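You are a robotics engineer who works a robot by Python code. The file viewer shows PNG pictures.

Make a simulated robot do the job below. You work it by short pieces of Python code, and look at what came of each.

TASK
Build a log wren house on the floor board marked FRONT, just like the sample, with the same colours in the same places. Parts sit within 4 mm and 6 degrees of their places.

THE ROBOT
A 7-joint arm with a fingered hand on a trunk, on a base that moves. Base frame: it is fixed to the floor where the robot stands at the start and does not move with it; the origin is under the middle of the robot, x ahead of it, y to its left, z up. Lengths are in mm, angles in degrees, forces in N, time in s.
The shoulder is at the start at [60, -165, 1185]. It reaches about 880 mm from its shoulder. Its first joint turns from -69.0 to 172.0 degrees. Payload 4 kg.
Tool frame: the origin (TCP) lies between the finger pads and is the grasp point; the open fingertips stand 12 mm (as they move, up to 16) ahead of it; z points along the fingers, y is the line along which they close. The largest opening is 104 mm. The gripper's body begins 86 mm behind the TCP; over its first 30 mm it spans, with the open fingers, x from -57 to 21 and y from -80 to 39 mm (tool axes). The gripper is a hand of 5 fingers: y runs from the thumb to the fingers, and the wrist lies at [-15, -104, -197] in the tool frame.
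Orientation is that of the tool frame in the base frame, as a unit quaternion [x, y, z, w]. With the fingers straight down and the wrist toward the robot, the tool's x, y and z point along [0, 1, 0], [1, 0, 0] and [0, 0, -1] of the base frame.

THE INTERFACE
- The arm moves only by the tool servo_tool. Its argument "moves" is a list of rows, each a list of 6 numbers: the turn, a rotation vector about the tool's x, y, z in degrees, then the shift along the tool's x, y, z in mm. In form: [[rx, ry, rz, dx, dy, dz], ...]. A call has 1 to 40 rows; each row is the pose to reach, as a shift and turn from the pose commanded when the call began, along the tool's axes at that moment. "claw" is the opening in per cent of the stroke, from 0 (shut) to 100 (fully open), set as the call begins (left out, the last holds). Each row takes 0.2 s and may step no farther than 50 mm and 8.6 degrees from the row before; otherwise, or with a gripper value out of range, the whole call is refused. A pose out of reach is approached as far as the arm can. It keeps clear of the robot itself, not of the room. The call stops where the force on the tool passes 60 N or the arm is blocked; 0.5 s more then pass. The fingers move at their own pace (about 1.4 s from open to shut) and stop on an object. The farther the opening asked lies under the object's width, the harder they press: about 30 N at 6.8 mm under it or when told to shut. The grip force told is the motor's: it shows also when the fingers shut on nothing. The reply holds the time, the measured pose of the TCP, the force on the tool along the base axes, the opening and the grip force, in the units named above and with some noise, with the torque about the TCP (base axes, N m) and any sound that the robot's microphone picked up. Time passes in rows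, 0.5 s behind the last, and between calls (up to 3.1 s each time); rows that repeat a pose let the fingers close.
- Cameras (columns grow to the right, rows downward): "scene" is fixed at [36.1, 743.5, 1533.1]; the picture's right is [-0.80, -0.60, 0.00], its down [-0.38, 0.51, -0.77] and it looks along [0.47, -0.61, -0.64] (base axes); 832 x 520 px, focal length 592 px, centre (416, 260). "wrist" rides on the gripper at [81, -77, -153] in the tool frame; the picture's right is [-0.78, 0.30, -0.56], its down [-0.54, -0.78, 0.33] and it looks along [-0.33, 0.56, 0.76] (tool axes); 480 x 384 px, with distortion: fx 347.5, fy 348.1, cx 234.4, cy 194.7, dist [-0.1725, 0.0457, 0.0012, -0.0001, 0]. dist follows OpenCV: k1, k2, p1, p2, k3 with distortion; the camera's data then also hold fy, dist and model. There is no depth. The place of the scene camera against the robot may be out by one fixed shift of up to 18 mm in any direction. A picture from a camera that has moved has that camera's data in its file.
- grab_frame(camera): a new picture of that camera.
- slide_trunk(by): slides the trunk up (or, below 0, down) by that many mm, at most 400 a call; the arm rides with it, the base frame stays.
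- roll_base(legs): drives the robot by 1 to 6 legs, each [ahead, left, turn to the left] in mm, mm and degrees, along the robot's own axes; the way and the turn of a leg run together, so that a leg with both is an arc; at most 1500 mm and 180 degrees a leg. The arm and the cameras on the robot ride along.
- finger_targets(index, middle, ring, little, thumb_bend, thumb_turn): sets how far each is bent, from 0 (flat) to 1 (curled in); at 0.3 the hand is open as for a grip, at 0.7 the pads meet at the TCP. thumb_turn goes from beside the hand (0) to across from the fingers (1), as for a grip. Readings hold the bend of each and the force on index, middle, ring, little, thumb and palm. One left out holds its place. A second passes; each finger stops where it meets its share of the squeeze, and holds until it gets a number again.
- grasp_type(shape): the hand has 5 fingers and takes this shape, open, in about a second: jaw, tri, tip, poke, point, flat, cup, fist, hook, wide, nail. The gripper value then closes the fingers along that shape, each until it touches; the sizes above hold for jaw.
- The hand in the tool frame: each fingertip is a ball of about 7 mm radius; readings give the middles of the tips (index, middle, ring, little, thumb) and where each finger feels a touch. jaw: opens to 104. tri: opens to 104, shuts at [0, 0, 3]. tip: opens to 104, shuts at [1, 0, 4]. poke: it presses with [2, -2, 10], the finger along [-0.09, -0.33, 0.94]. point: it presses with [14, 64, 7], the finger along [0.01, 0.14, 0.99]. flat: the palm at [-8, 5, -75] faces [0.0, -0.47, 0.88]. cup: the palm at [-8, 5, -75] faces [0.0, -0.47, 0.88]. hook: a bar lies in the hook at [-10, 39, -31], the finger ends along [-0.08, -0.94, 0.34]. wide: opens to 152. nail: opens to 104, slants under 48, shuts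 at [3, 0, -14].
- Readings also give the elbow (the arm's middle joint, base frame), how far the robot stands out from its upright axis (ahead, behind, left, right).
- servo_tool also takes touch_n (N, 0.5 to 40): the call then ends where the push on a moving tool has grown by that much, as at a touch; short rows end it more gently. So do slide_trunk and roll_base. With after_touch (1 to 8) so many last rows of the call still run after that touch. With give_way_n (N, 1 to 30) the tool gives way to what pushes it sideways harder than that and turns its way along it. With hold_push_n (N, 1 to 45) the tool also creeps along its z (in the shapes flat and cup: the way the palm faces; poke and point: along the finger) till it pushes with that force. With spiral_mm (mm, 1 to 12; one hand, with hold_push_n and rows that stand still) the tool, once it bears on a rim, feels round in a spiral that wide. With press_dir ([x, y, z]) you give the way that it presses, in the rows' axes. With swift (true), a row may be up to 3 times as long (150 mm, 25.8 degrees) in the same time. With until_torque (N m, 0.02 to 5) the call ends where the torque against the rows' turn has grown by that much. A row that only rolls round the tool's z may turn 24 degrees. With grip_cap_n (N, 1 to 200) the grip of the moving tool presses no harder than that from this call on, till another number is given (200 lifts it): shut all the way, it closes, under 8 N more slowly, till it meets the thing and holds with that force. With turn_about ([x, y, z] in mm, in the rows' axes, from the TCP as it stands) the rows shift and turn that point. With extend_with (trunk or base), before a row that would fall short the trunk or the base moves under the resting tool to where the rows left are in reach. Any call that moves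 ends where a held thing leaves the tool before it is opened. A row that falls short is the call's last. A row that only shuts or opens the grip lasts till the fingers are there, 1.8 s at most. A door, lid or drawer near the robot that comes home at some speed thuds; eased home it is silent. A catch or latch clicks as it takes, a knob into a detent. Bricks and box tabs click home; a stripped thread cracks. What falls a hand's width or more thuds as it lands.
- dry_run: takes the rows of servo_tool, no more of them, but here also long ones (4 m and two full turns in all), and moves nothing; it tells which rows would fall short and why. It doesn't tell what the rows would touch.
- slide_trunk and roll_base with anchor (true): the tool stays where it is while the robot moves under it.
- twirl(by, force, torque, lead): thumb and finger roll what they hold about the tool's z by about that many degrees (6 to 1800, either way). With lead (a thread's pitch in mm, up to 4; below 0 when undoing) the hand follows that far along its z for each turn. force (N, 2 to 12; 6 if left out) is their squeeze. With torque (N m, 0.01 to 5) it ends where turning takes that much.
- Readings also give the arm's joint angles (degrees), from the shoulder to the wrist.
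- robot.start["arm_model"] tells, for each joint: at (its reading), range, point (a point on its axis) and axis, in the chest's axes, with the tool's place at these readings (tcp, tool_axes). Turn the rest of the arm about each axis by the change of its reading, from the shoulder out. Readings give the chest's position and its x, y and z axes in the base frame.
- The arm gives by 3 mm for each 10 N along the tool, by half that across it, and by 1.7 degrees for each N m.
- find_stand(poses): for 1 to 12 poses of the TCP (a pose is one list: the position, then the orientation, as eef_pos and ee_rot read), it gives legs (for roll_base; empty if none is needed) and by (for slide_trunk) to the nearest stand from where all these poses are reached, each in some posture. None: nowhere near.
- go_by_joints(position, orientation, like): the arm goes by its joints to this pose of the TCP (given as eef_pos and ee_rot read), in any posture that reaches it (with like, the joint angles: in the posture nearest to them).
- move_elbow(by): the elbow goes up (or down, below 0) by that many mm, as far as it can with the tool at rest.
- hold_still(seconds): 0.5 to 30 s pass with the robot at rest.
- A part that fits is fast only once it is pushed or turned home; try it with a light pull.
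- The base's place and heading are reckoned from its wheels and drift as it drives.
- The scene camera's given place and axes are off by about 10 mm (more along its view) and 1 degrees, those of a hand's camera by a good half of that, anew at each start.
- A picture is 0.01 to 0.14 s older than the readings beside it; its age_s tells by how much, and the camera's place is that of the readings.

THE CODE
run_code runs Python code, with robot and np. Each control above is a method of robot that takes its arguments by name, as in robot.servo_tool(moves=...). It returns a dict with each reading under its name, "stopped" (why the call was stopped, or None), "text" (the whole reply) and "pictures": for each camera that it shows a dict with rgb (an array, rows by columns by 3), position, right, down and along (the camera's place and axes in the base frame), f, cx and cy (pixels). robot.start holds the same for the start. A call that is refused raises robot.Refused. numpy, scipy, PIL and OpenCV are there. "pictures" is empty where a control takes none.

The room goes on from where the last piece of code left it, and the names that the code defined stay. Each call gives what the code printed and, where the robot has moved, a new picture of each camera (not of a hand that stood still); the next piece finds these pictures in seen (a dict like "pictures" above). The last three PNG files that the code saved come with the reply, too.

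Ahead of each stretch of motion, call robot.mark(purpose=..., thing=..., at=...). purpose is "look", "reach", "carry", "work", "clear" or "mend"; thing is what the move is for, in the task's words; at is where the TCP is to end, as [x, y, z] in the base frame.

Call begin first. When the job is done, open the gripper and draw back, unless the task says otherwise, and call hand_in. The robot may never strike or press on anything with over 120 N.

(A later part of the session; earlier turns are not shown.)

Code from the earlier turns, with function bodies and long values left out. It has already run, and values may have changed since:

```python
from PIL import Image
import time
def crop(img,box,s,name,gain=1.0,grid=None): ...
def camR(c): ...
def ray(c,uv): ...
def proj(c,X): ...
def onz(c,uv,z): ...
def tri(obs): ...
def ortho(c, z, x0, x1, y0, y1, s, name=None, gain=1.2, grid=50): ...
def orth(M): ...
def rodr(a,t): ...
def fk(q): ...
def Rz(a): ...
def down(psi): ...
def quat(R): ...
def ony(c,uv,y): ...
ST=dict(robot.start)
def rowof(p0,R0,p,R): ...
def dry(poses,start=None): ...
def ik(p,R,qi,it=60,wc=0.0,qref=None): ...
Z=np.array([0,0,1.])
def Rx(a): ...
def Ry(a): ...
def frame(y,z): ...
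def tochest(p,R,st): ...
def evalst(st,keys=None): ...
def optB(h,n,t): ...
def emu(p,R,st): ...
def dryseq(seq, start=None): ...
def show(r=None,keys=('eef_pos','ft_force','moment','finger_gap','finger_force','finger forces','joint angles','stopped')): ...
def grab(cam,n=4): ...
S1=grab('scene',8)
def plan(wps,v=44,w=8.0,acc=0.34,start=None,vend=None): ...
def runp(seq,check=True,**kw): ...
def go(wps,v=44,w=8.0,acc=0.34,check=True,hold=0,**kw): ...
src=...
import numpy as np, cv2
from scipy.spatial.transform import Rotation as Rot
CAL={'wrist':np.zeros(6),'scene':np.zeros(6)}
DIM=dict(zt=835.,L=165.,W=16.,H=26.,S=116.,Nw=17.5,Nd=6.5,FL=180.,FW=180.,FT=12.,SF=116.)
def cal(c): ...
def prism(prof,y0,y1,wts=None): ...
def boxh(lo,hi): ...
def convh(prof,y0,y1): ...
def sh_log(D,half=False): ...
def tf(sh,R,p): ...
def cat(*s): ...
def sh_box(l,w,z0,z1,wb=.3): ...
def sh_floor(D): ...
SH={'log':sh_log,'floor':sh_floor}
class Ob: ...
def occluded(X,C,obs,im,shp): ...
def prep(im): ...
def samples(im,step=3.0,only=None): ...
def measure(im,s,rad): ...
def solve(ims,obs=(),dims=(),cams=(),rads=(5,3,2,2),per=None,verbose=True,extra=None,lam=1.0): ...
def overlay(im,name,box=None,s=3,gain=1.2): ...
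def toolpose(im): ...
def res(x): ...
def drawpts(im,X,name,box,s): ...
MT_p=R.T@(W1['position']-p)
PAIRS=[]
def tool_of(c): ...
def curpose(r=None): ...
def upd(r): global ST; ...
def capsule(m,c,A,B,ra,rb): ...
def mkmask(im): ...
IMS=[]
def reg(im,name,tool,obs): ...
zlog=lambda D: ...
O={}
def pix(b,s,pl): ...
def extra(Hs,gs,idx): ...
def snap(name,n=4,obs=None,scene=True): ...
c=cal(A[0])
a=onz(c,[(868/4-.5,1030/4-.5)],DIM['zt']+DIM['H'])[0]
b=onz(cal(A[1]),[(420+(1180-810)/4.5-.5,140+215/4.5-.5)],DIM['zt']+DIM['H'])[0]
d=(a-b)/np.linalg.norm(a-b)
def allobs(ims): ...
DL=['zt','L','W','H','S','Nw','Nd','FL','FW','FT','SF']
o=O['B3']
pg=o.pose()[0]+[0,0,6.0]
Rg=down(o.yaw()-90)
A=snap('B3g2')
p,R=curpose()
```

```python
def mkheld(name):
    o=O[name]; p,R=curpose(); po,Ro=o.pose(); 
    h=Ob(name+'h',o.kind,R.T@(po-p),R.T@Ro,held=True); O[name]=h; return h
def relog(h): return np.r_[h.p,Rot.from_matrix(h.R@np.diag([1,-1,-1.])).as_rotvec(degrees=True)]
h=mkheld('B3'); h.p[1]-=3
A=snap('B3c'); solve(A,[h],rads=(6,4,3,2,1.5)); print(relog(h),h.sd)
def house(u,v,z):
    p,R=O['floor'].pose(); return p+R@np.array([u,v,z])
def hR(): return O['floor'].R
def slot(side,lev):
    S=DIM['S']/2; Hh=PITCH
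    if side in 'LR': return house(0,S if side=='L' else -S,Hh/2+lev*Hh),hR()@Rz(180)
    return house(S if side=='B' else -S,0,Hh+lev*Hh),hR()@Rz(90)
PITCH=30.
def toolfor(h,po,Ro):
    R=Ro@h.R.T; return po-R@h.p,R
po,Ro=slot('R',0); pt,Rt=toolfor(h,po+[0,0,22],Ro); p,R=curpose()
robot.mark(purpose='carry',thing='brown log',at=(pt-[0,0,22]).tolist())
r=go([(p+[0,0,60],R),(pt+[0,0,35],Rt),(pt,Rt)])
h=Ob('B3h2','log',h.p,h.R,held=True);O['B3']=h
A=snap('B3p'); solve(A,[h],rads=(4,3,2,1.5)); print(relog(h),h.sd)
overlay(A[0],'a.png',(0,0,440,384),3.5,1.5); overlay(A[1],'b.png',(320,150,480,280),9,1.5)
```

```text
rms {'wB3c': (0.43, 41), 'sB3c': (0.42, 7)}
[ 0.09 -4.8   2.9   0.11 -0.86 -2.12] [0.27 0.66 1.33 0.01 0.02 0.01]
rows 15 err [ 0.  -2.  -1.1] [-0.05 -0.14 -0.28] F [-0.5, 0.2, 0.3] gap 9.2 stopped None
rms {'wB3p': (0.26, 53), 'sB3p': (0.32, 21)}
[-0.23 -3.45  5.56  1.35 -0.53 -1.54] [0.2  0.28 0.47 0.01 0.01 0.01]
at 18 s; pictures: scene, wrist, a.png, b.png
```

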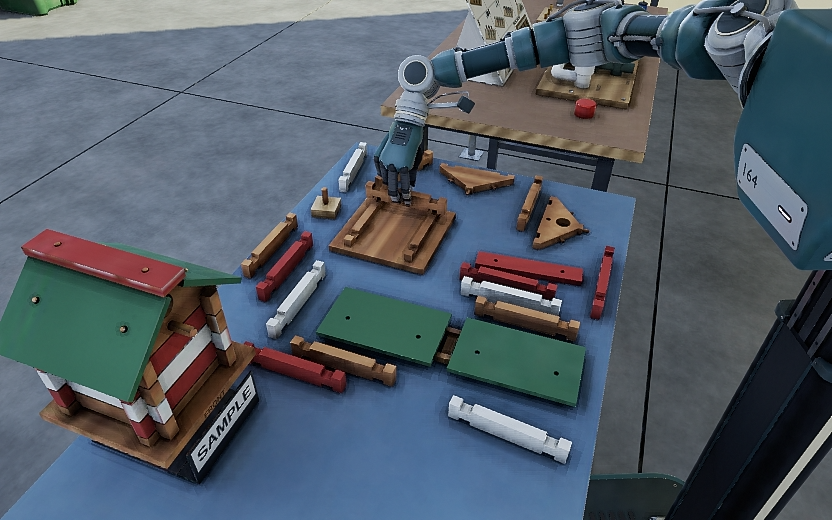

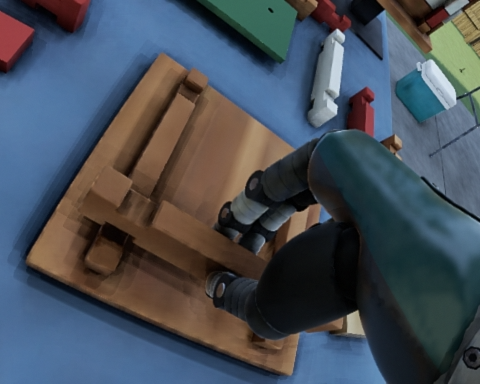

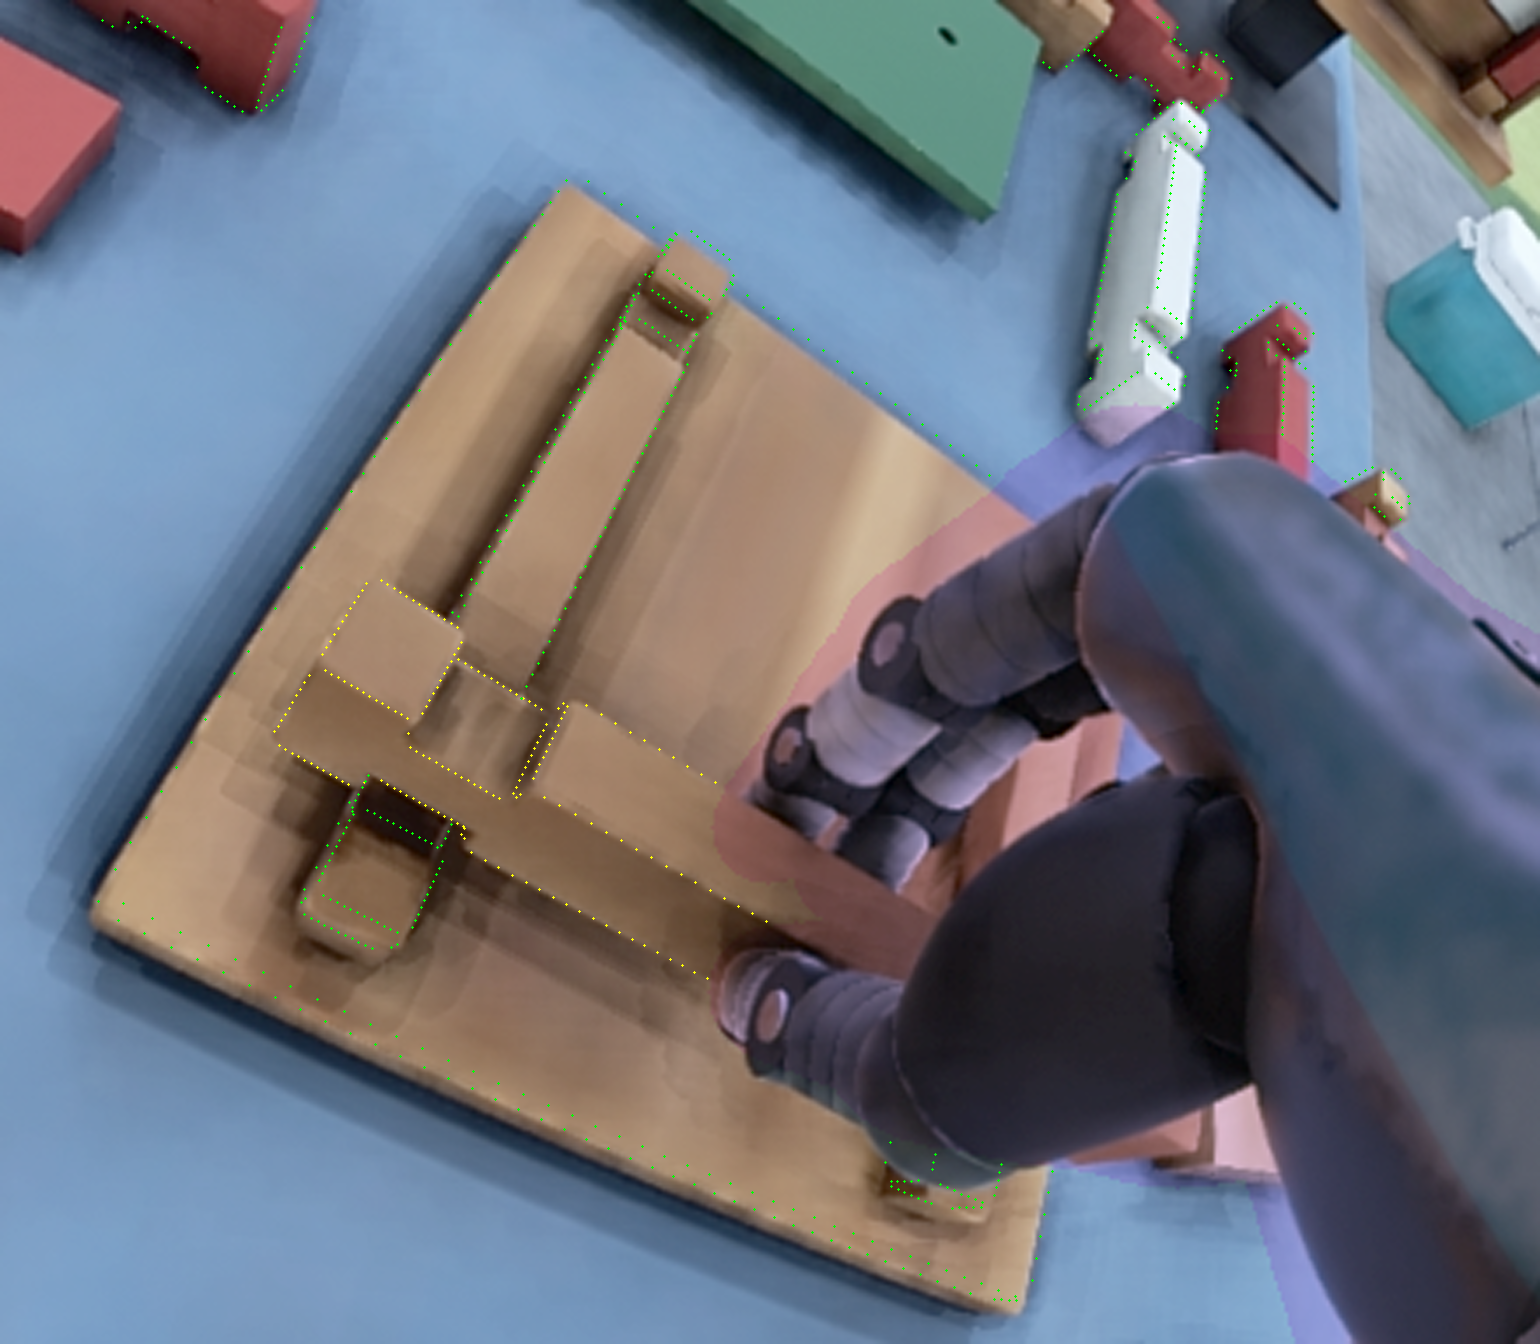

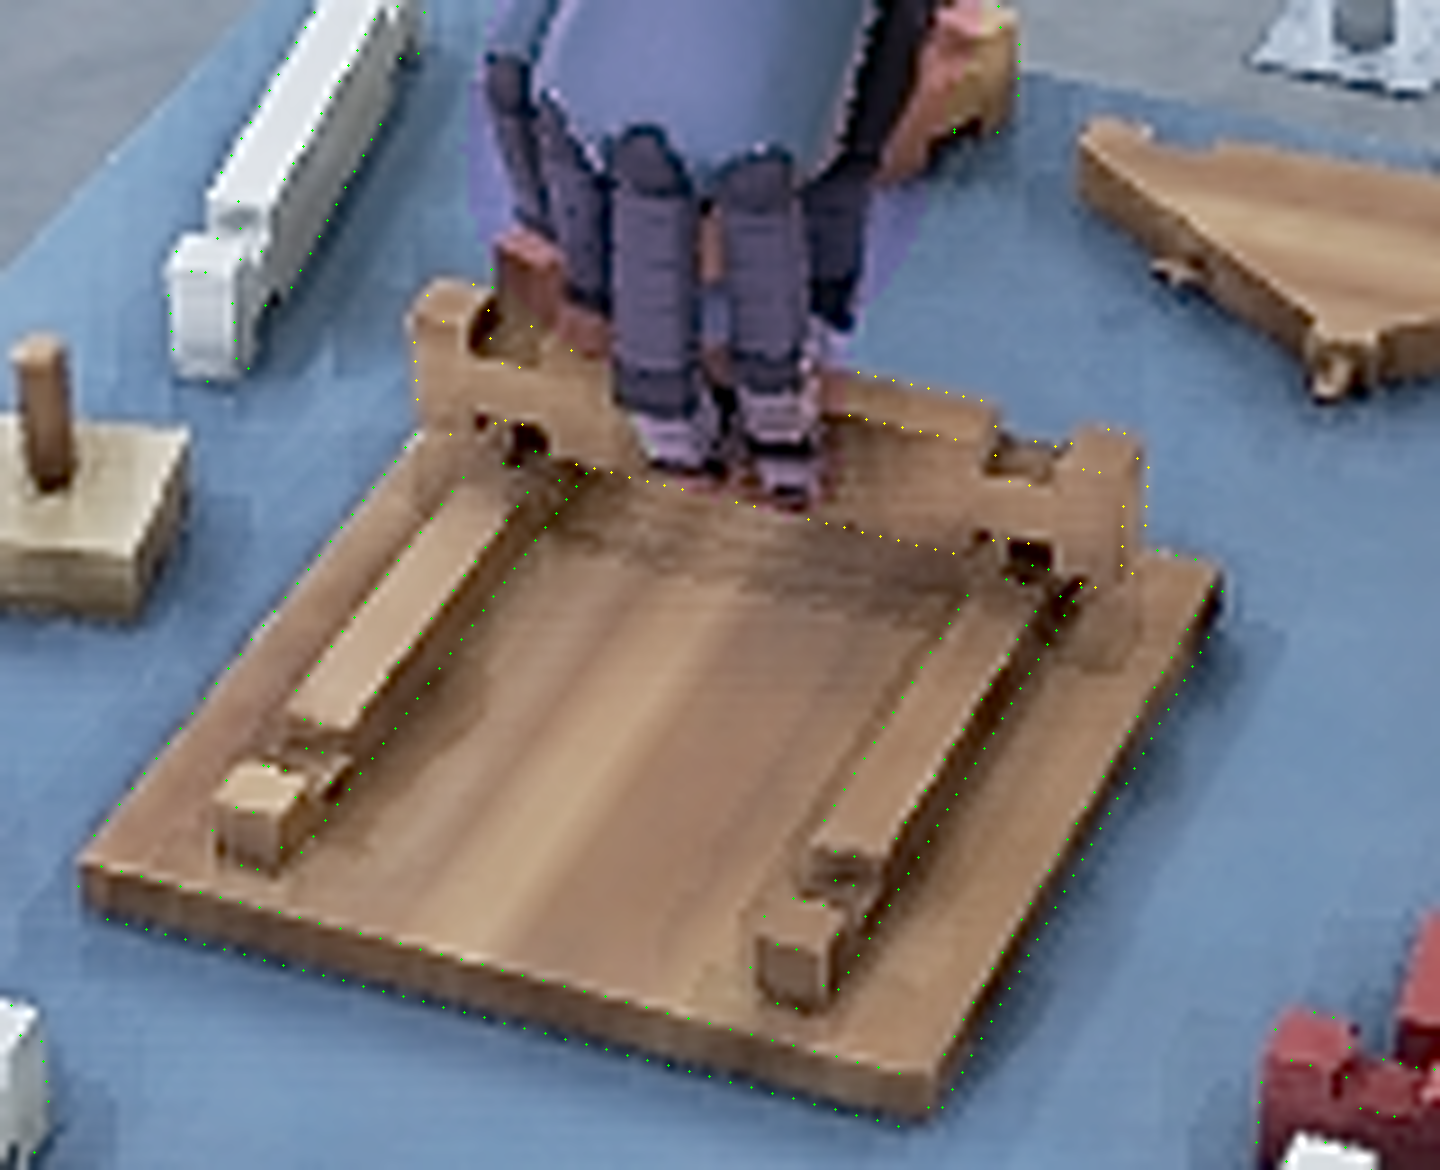

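```python
src=src.replace("wt+=[.2,1]","wt+=[0,1]").replace("def sh_box(l,w,z0,z1,wb=.3)","def sh_box(l,w,z0,z1,wb=0)").replace("wt+=[.3,.3,.3,.3,.3,.3,.3,.3,.3,1]","wt+=[.15,.3,.3,.3,.15,.3,.3,.3,.15,1]")
def reload():
    global CAL,DIM,SH,Ob
    c,d,s,ob=CAL,DIM,SH,Ob; exec(src,globals()); s.update(SH); CAL,DIM,SH,Ob=c,d,s,ob
reload()
DIM['zt']+=DIM['FT']-12-1; DIM['FT']=12
for im in IMS:
    if im['name'] in('wB3c','sB3c'): im['obs']=[h if o.held else o for o in im['obs']]
    if im['cam']=='scene': im['wt']=0.4
DL=['zt','L','W','H','S','Nw','Nd','FL','FW','FT','SF']
t=time.time()
solve(IMS,allobs(IMS),DL,['wrist','scene'],rads=(5,4,3,2,2,1.5,1.5),extra=extra,per=(0.4,0.001));print(time.time()-t)
for im in IMS:
    if 'dp' in im: print(im['name'],im['dp'][:3],np.degrees(im['dp'][3:]))
print(O['floor'].pose()[0],O['floor'].yaw(),relog(h),h.sd)
overlay(A[0],'a.png',(0,0,440,384),3.5,1.5); overlay(IMS[-4],'b.png',(0,0,440,384),3.5,1.5)
```

```text
rms {'W1': (0.17, 411), 'W2': (0.17, 468), 'S1': (0.17, 295), 'S2': (0.17, 295), 'wB3g': (0.23, 328), 'sB3g': (0.16, 280), 'wB3g2': (0.21, 338), 'sB3g2': (0.17, 288), 'wB3c': (0.23, 291), 'sB3c': (0.17, 283), 'wB3p': (0.26, 298), 'sB3p': (0.17, 268)}
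{'zt': (np.float64(817.73), np.float64(0.73)), 'L': (np.float64(167.49), np.float64(0.32)), 'W': (np.float64(15.71), np.float64(0.06)), 'H': (np.float64(30.59), np.float64(0.19)), 'S': (np.float64(119.82), np.float64(0.27)), 'Nw': (np.float64(17.15), np.float64(0.16)), 'Nd': (np.float64(7.59), np.float64(0.13)), 'FL': (np.float64(189.47), np.float64(0.35)), 'FW': (np.float64(189.48), np.float64(0.33)), 'FT': (np.float64(13.82), np.float64(0.23)), 'SF': (np.float64(119.9), np.float64(0.23))}
wrist [ 2.12  1.34 -3.89] [ 0.35  0.07 -0.46] sd [0.34 0.45 0.69] [0.11 0.08 0.13]
scene [-8.19  3.76 15.61] [-0.21 -0.08 -0.9 ] sd [3.03 1.5  1.99] [0.07 0.15 0.12]
3.293275833129883
W1 [-0.3  -0.06  0.03] [-0.01 -0.04  0.04]
W2 [-0.08  0.23 -0.46] [ 0.02 -0.01 -0.03]
wB3g [ 0.23 -0.29  0.78] [-0.04  0.    0.01]
wB3g2 [-0.01  0.25 -0.07] [ 0.01  0.   -0.  ]
wB3c [-0.09  0.17  0.07] [-0.01 -0.   -0.01]
wB3p [ 0.51 -0.11 -0.32] [ 0.02  0.06 -0.  ]
[640.87  33.13 831.56] 16.9151732713619 [-2.16 -2.34  7.59  1.07 -0.37 -1.44] [0.39 0.51 0.88 0.01 0.01 0.01]
at 18 s; pictures: a.png, b.png
```

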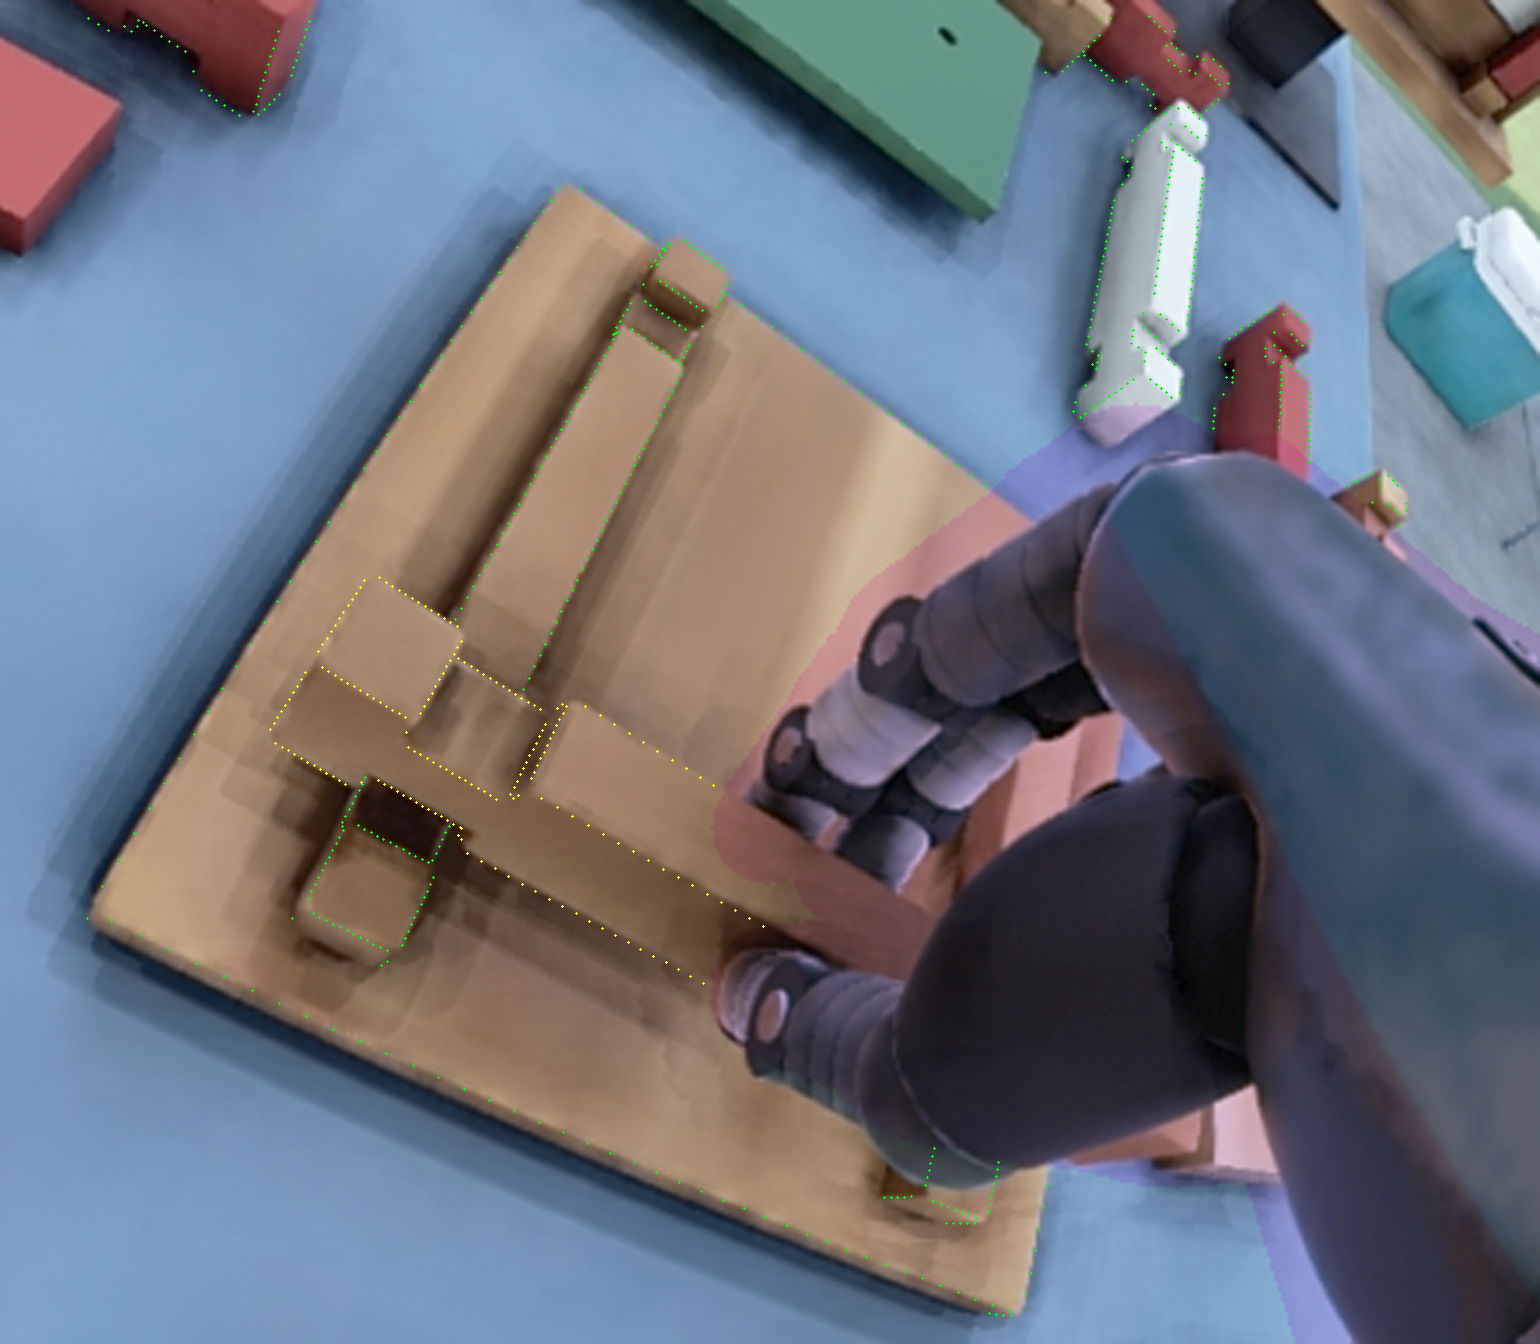

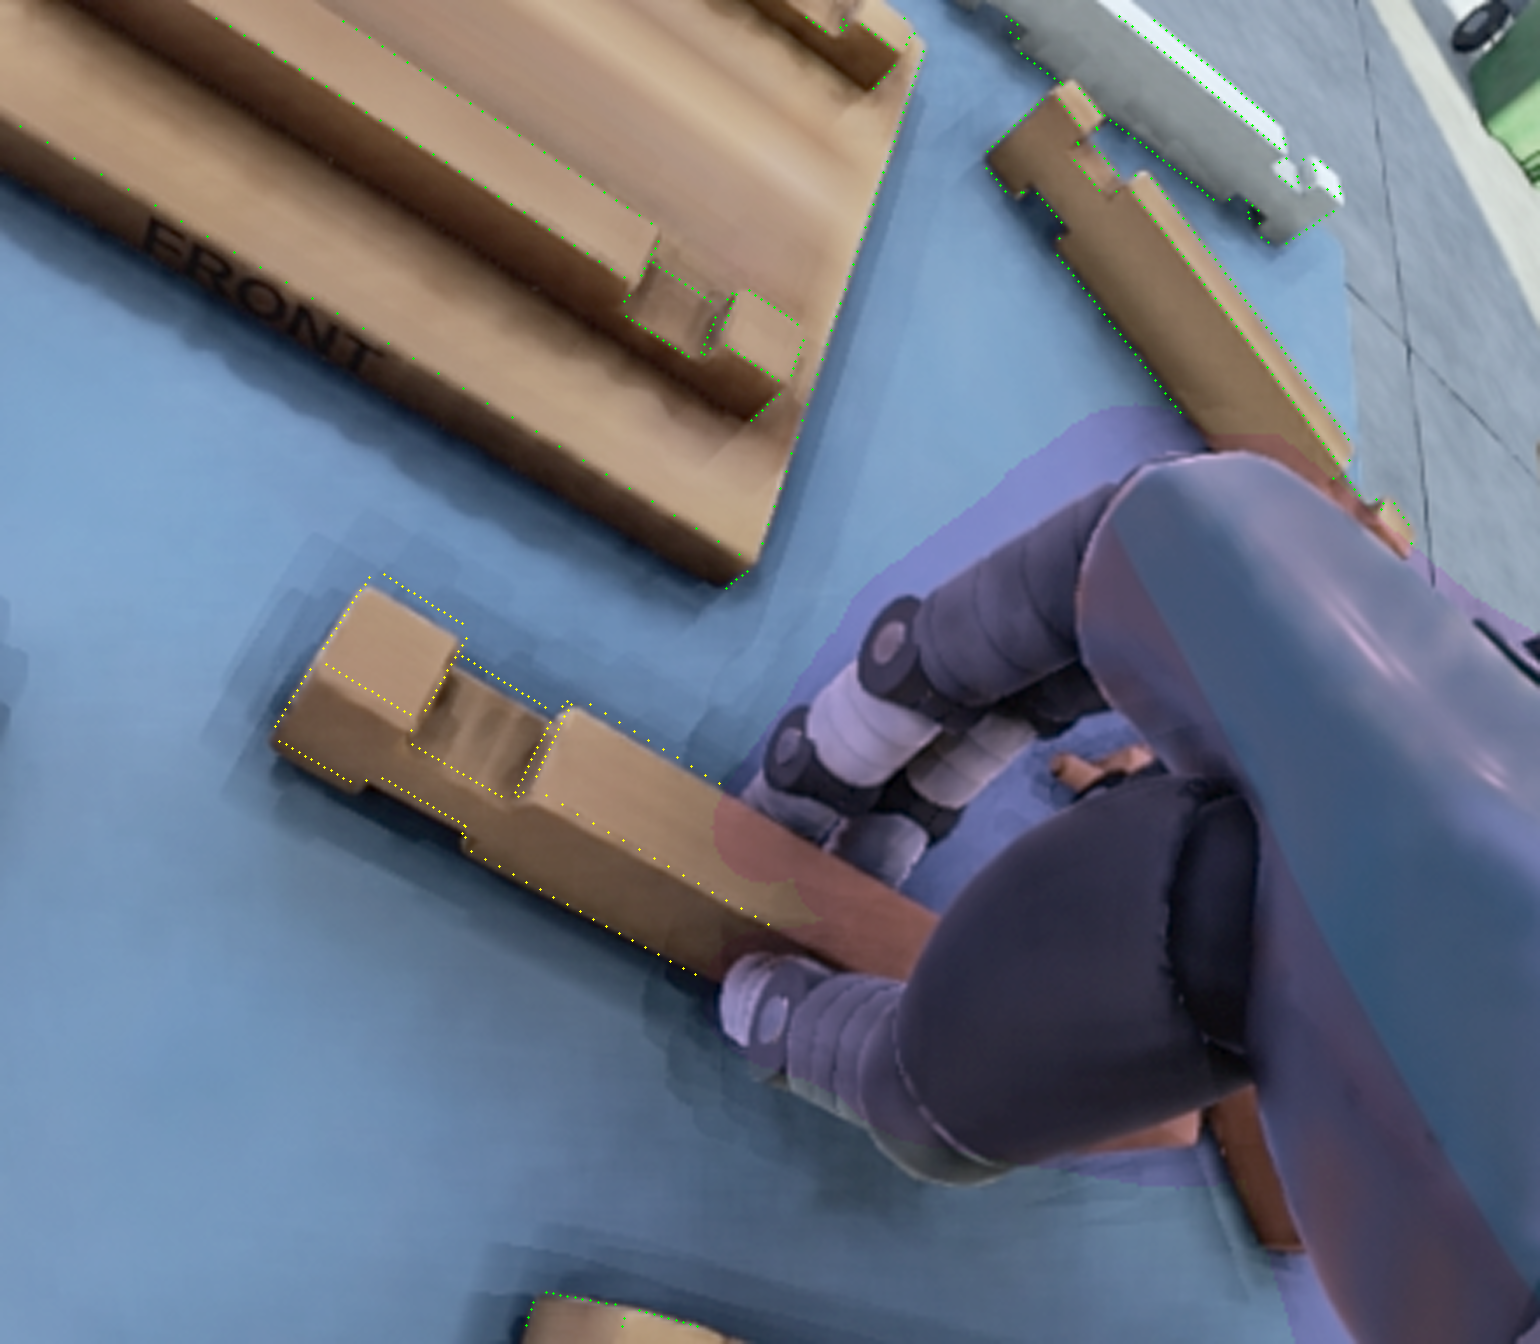

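```python
src=src.replace("""    s=sh_log(D,True)
""","""    s=sh_log(dict(D,H=2*D['HH']),True)
"""); DIM['HH']=15.; reload()
POLY_CLOSED=np.array([(211,229),(216,208),(227,198),(242,179),(251,167),(310,136),(325,127),(355,125),(420,173),(480,203),(480,384),(379,384),(354,341),(353,314),(289,337),(268,342),(249,332),(242,320),(212,310),(202,290),(205,273),(220,267),(252,274),(258,260),(235,246)])
_mk=mkmask
def mkmask2(im):
    if im['cam']=='wrist' and im['st']['shape']=='tri' and 5<im['st']['finger_gap']<14:
        m=np.zeros((384,480),np.uint8); cv2.fillPoly(m,[POLY_CLOSED],255); im['mask']=m
    else: _mk(im)
mkmask=mkmask2
h0=Ob('B3h1','log',h.p,h.R,held=True)
for im in IMS:
    if im['name'] in('wB3c','sB3c'): im['obs']=[h0 if o.held else o for o in im['obs']]
    if im['name'] in('wB3c','wB3p'): mkmask(im)
for k in('G1','G2','cap'): O[k].fit=True
solve(IMS,[O[k] for k in('G1','G2','cap')],['RL','RW','RZ','CL','CW','CT'],rads=(6,5,4,3))
DL=['zt','L','W','H','S','Nw','Nd','FL','FW','FT','SF','HH','RL','RW','RZ','RT','CL','CW','CT']
solve(IMS,allobs(IMS),DL,['wrist','scene'],rads=(3,2,2,1.5,1.5,1.5),extra=extra,per=(0.4,0.001))
print(O['floor'].pose()[0],O['floor'].yaw(),relog(h),h.sd,relog(h0))
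print(A[0]['st']['touch'],A[0]['st']['fingertips'],IMS[-4]['tool'][0])
def inhouse(o,im=None):
    p,R=o.pose(im); pf,Rf=O['floor'].pose(); return Rf.T@(p-pf),Rf.T@R
def notches(o,im):
    p,R=inhouse(o,im); return p+60*R[:,0],p-60*R[:,0],R[:,2]
print(notches(h,A[0]),A[0]['dp'])
overlay(A[0],'a.png',(0,0,440,384),3.5,1.5); overlay(A[1],'b.png',(230,130,640,480),3.5,1.2)
```

```text
rms {'W1': (0.22, 444), 'W2': (0.23, 538), 'S1': (0.22, 444), 'S2': (0.22, 444), 'wB3g': (0.36, 393), 'sB3g': (0.22, 427), 'wB3g2': (0.31, 371), 'sB3g2': (0.21, 437), 'wB3c': (0.43, 328), 'sB3c': (0.22, 432), 'wB3p': (0.39, 402), 'sB3p': (0.22, 416)}
{'RL': (np.float64(188.27), np.float64(0.25)), 'RW': (np.float64(110.93), np.float64(0.21)), 'RZ': (np.float64(25.21), np.float64(0.23)), 'CL': (np.float64(189.73), np.float64(0.64)), 'CW': (np.float64(35.93), np.float64(0.18)), 'CT': (np.float64(12.12), np.float64(0.21))}
rms {'W1': (0.16, 412), 'W2': (0.16, 506), 'S1': (0.15, 418), 'S2': (0.15, 417), 'wB3g': (0.21, 375), 'sB3g': (0.15, 403), 'wB3g2': (0.21, 337), 'sB3g2': (0.15, 413), 'wB3c': (0.24, 313), 'sB3c': (0.15, 409), 'wB3p': (0.23, 377), 'sB3p': (0.15, 392)}
{'zt': (np.float64(819.09), np.float64(0.72)), 'L': (np.float64(167.4), np.float64(0.31)), 'W': (np.float64(15.73), np.float64(0.06)), 'H': (np.float64(29.31), np.float64(0.25)), 'S': (np.float64(119.81), np.float64(0.27)), 'Nw': (np.float64(17.14), np.float64(0.16)), 'Nd': (np.float64(7.47), np.float64(0.12)), 'FL': (np.float64(189.38), np.float64(0.34)), 'FW': (np.float64(189.6), np.float64(0.32)), 'FT': (np.float64(12.41), np.float64(0.3)), 'SF': (np.float64(119.9), np.float64(0.23)), 'HH': (np.float64(15.55), np.float64(0.12)), 'RL': (np.float64(188.35), np.float64(0.43)), 'RW': (np.float64(111.11), np.float64(0.32)), 'RZ': (np.float64(23.49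), np.float64(0.41)), 'RT': (np.float64(7.43), np.float64(0.29)), 'CL': (np.float64(189.43), np.float64(0.77)), 'CW': (np.float64(36.02), np.float64(0.21)), 'CT': (np.float64(10.69), np.float64(0.41))}
wrist [ 2.17  1.34 -4.06] [ 0.35  0.05 -0.46] sd [0.32 0.43 0.67] [0.1  0.08 0.13]
scene [-7.73  4.82 15.92] [-0.17 -0.11 -0.86] sd [2.84 1.36 1.9 ] [0.06 0.14 0.11]
[640.71  33.18 831.5 ] 16.916764665097162 [-2.37 -1.59  6.78  1.83 -0.79 -2.03] [0.37 0.42 0.74 0.01 0.01 0.  ] [-2.   -3.42  7.09  2.67 -0.29 -2.14]
[[9.8, 5.0, 3.8], [-9.0, 4.8, 4.0], None, None, [0.4, -11.1, 3.0]] [[9.9, 9.5, 3.8], [-7.4, 10.9, 3.9], [-24.8, -4.3, -64.6], [-36.4, -6.3, -69.7], [-0.8, -15.5, 2.5]] [ 526.66 -123.32  841.53]
(array([-60.24, -57.31,  35.44]), array([ 59.75, -59.19,  35.48]), array([0.  , 0.03, 1.  ])) [ 0.52 -0.14 -0.32  0.    0.   -0.  ]
at 18 s; pictures: a.png, b.png
```

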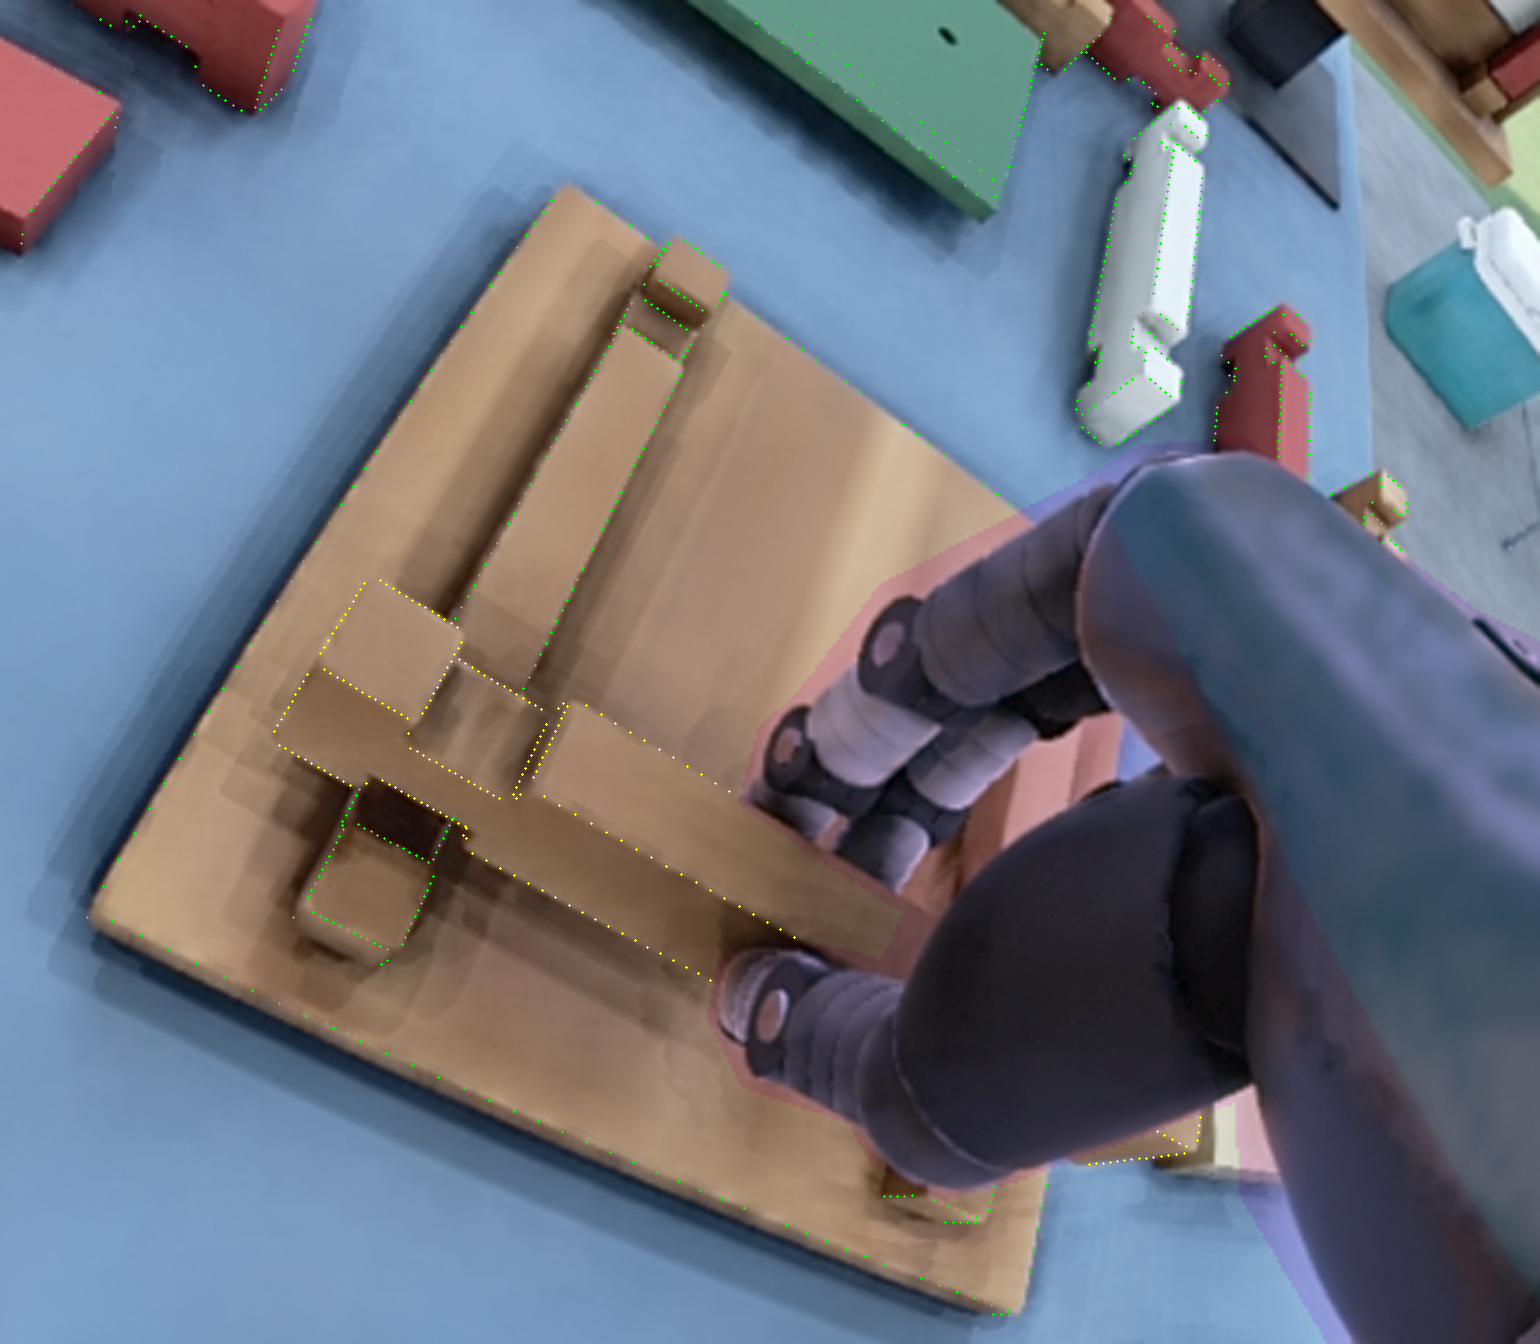

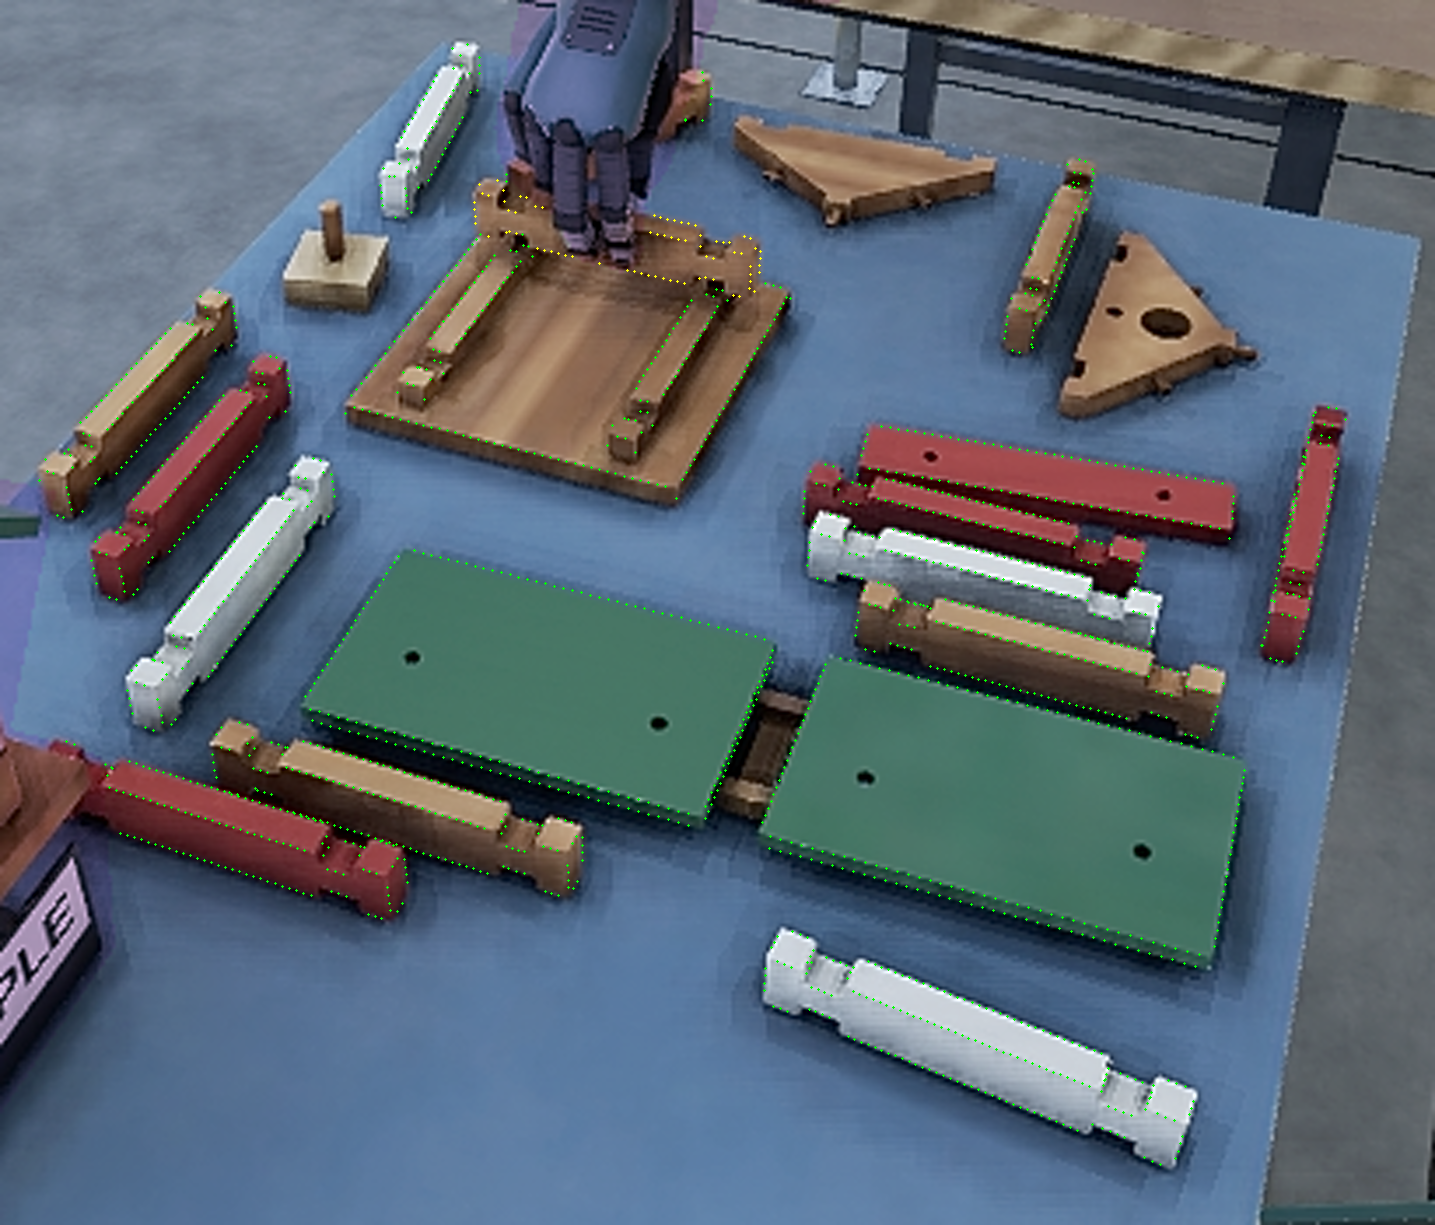

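```python
src=src.replace("""            tp,tR=im['tool']; return""","""            tp,tR=tooleff(im); return""")
src=src.replace("def occluded(","""def tooleff(im):
    w=im.get('pair',im); tp,tR=w['tool']
    if 'dp' not in w: return tp,tR
    c1=cal(w); c0=cal({k:v for k,v in w.items() if k!='dp'}); Q=camR(c1).T@camR(c0)
    return c1['position']+Q@(tp-c0['position']),Q@tR
def occluded(""")
# rounded edges
src=src.replace("""        q=(X-C)@camR(c).T; uv=proj(c,X)
""","""        n1,n2=Nw[:,0],Nw[:,1]; cs_=(n1*n2).sum(1); bis=(n1+n2)/np.maximum(np.linalg.norm(n1+n2,axis=1),1e-6)[:,None]
        m_=np.cross(ed,vd); m_/=np.maximum(np.linalg.norm(m_,axis=1),1e-6)[:,None]; m_*=np.sign((m_*bis).sum(1))[:,None]
        m_=np.where((f.min(1)>0.1)[:,None],bis,m_); BV=m_-(n1+n2)/np.maximum(1+cs_,.3)[:,None]
        cvx=CONVEX(o.kind,shp); BV*=cvx[:,None]
        X0=X; X=X+DIM.get(BEV.get(o.kind,''),0)*BV[ei]
        q=(X-C)@camR(c).T; uv=proj(c,X)
""").replace("ei,tt,X,uv=ei[k],tt[k],X[k],uv[k]\n        k=~occluded(X,","ei,tt,X,uv,X0=ei[k],tt[k],X[k],uv[k],X0[k]\n        k=~occluded(X0,")
src=src.replace("out.append(dict(o=o,","out.append(dict(bv=BV[ei],o=o,")
src=src.replace("""                    J.append((g*dx)""","""                    if BEV.get(o.kind)==k: dx=dx+s['bv']
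                    J.append((g*dx)""")
src=src.replace("def prep(im):","""BEV={'log':'bev','floor':'bev','roof':'bev2','cap':'bev2'}
_CV={}
def CONVEX(kind,shp):
    E,N,w,occ=shp[kind]
    if kind not in _CV or len(_CV[kind])!=len(E):
        P_=E.mean(1)+0.4*(N[:,0]-N[:,1]); ins=np.zeros(len(E),bool)
        for A,b in occ: ins|=((P_@A.T)<b+1e-6).all(1)
        _CV[kind]=(~ins).astype(float)
    return _CV[kind]
def prep(im):""")
DIM.update(bev=1.0,bev2=0.5); reload()
for i,im in enumerate(IMS):
    if im['name'][0]=='s': im['pair']=IMS[i-1]
def snap(name,n=4,obs=None,scene=True):
    w=grab('wrist',n); t=tool_of(w); obs=list(O.values()) if obs is None else obs
    reg(w,'w'+name,t,obs); out=[w]
    if scene:
        s=grab('scene',n); reg(s,'s'+name,t,obs); s['pair']=w; s['wt']=0.4; cv2.fillPoly(s['mask'],[np.array([(0,220),(245,270),(232,338),(258,346),(262,400),(200,490),(0,490)])],255); out.append(s)
    return out
DL+=['bev','bev2']
solve(IMS,allobs(IMS),DL,['wrist','scene'],rads=(2,2,1.5,1.5,1.5,1.5),extra=extra,per=(0.4,0.001))
print(O['floor'].pose()[0],O['floor'].yaw(),relog(h),h.sd,relog(h0))
print(notches(h,A[0]),A[0]['dp'])
print(np.array(PAIRS), MT_p)
```

```text
rms {'W1': (0.17, 414), 'W2': (0.15, 509), 'S1': (0.15, 421), 'S2': (0.16, 420), 'wB3g': (0.21, 375), 'sB3g': (0.15, 406), 'wB3g2': (0.2, 342), 'sB3g2': (0.15, 415), 'wB3c': (0.2, 345), 'sB3c': (0.15, 411), 'wB3p': (0.22, 380), 'sB3p': (0.16, 394)}
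{'zt': (np.float64(818.91), np.float64(0.73)), 'L': (np.float64(167.53), np.float64(0.31)), 'W': (np.float64(16.01), np.float64(0.14)), 'H': (np.float64(29.61), np.float64(0.28)), 'S': (np.float64(119.8), np.float64(0.27)), 'Nw': (np.float64(16.96), np.float64(0.18)), 'Nd': (np.float64(7.45), np.float64(0.12)), 'FL': (np.float64(189.54), np.float64(0.35)), 'FW': (np.float64(189.81), np.float64(0.34)), 'FT': (np.float64(12.72), np.float64(0.33)), 'SF': (np.float64(119.91), np.float64(0.23)), 'HH': (np.float64(15.57), np.float64(0.12)), 'RL': (np.float64(188.18), np.float64(0.48)), 'RW': (np.float64(110.83), np.float64(0.52)), 'RZ': (np.float64(23.55), np.float64(0.47)), 'RT': (np.float64(7.22), np.float64(0.5)), 'CL': (np.float64(189.25), np.float64(0.78)), 'CW': (np.float64(35.92), np.float64(0.25)), 'CT': (np.float64(10.8), np.float64(0.46)), 'bev': (np.float64(0.58), np.float64(0.25)), 'bev2': (np.float64(-0.4), np.float64(0.71))}
wrist [ 2.17  1.3  -3.99] [ 0.34  0.06 -0.46] sd [0.32 0.43 0.67] [0.1  0.08 0.13]
scene [-7.79  4.64 16.22] [-0.18 -0.1  -0.86] sd [2.83 1.36 1.9 ] [0.06 0.14 0.11]
[640.7   33.14 831.64] 16.90559956980277 [-2.33 -1.57  6.76  1.76 -0.83 -2.  ] [0.37 0.42 0.74 0.01 0.01 0.  ] [-2.03 -1.95  7.55  0.59 -0.37 -3.23]
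(array([-60.25, -57.24,  35.28]), array([ 59.74, -59.15,  35.4 ]), array([-0.  ,  0.03,  1.  ])) [ 0.5  -0.16 -0.34  0.    0.    0.  ]
[] [  81.06  -77.03 -152.41]
at 18 s; pictures: none, as the robot has not moved
```

```python
def lower(h,im,po,Ro,over=0.5,touch=4,step=3.5,first=2.0,n=None,**kw):
    """move the held part to (po,Ro), coming in along n (default: from above)"""
    n=Z if n is None else n
    te,Re=tooleff(im); p,R=curpose(); pt,Rt=toolfor(h,po,Ro)
    # the same relative move, from the pose as read
    Q=R@Re.T; pt=p+Q@(pt-te); Rt=Q@Rt
    d=(p-pt)@n; hs=[d-first*.5,d-first]; m=max(1,int(np.ceil((d-first+over)/step))); hs+=list(np.linspace(d-first,-over,m+1)[1:])
    seq=[(pt+n*x,Rt) for x in hs]
    r=runp(seq,check=False,touch_n=touch,**kw); p2,R2=curpose()
    print('drop',round(d,1),'left',hR().T@(p2-pt),'rot',Rot.from_matrix(R2@Rt.T).as_rotvec(degrees=True),'F',ST['ft_force'],'M',ST['moment'],ST['stopped'])
    return (p2-pt)@n
po,Ro=slot('R',0)
lower(h,A[0],po,Ro)
h=Ob('B3h3','log',h.p,h.R,held=True);O['B3']=h
B=snap('B3d'); solve(B,[h],rads=(4,3,2,1.5),per=(0.7,0.002)); print(relog(h),notches(h,B[0]),B[0]['dp'])
overlay(B[0],'a.png',(0,100,360,384),4,1.5); overlay(B[1],'b.png',(320,150,480,280),9,1.5)
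```

```text
drop 21.0 left [0.56 0.27 2.29] rot [-0.   -0.09  0.09] F [0.7, -0.6, 2.4] M [-0.02, -0.04, -0.01] None
rms {'wB3d': (0.24, 372), 'sB3d': (0.16, 390)}
[-1.46 -1.84  6.53  1.59 -0.97 -2.06] (array([-60.61, -60.26,  16.63]), array([ 59.39, -59.92,  17.04]), array([-0., -0.,  1.])) [-0.15 -0.58 -0.31  0.   -0.    0.  ]
at 20 s; pictures: scene, wrist, a.png, b.png
```

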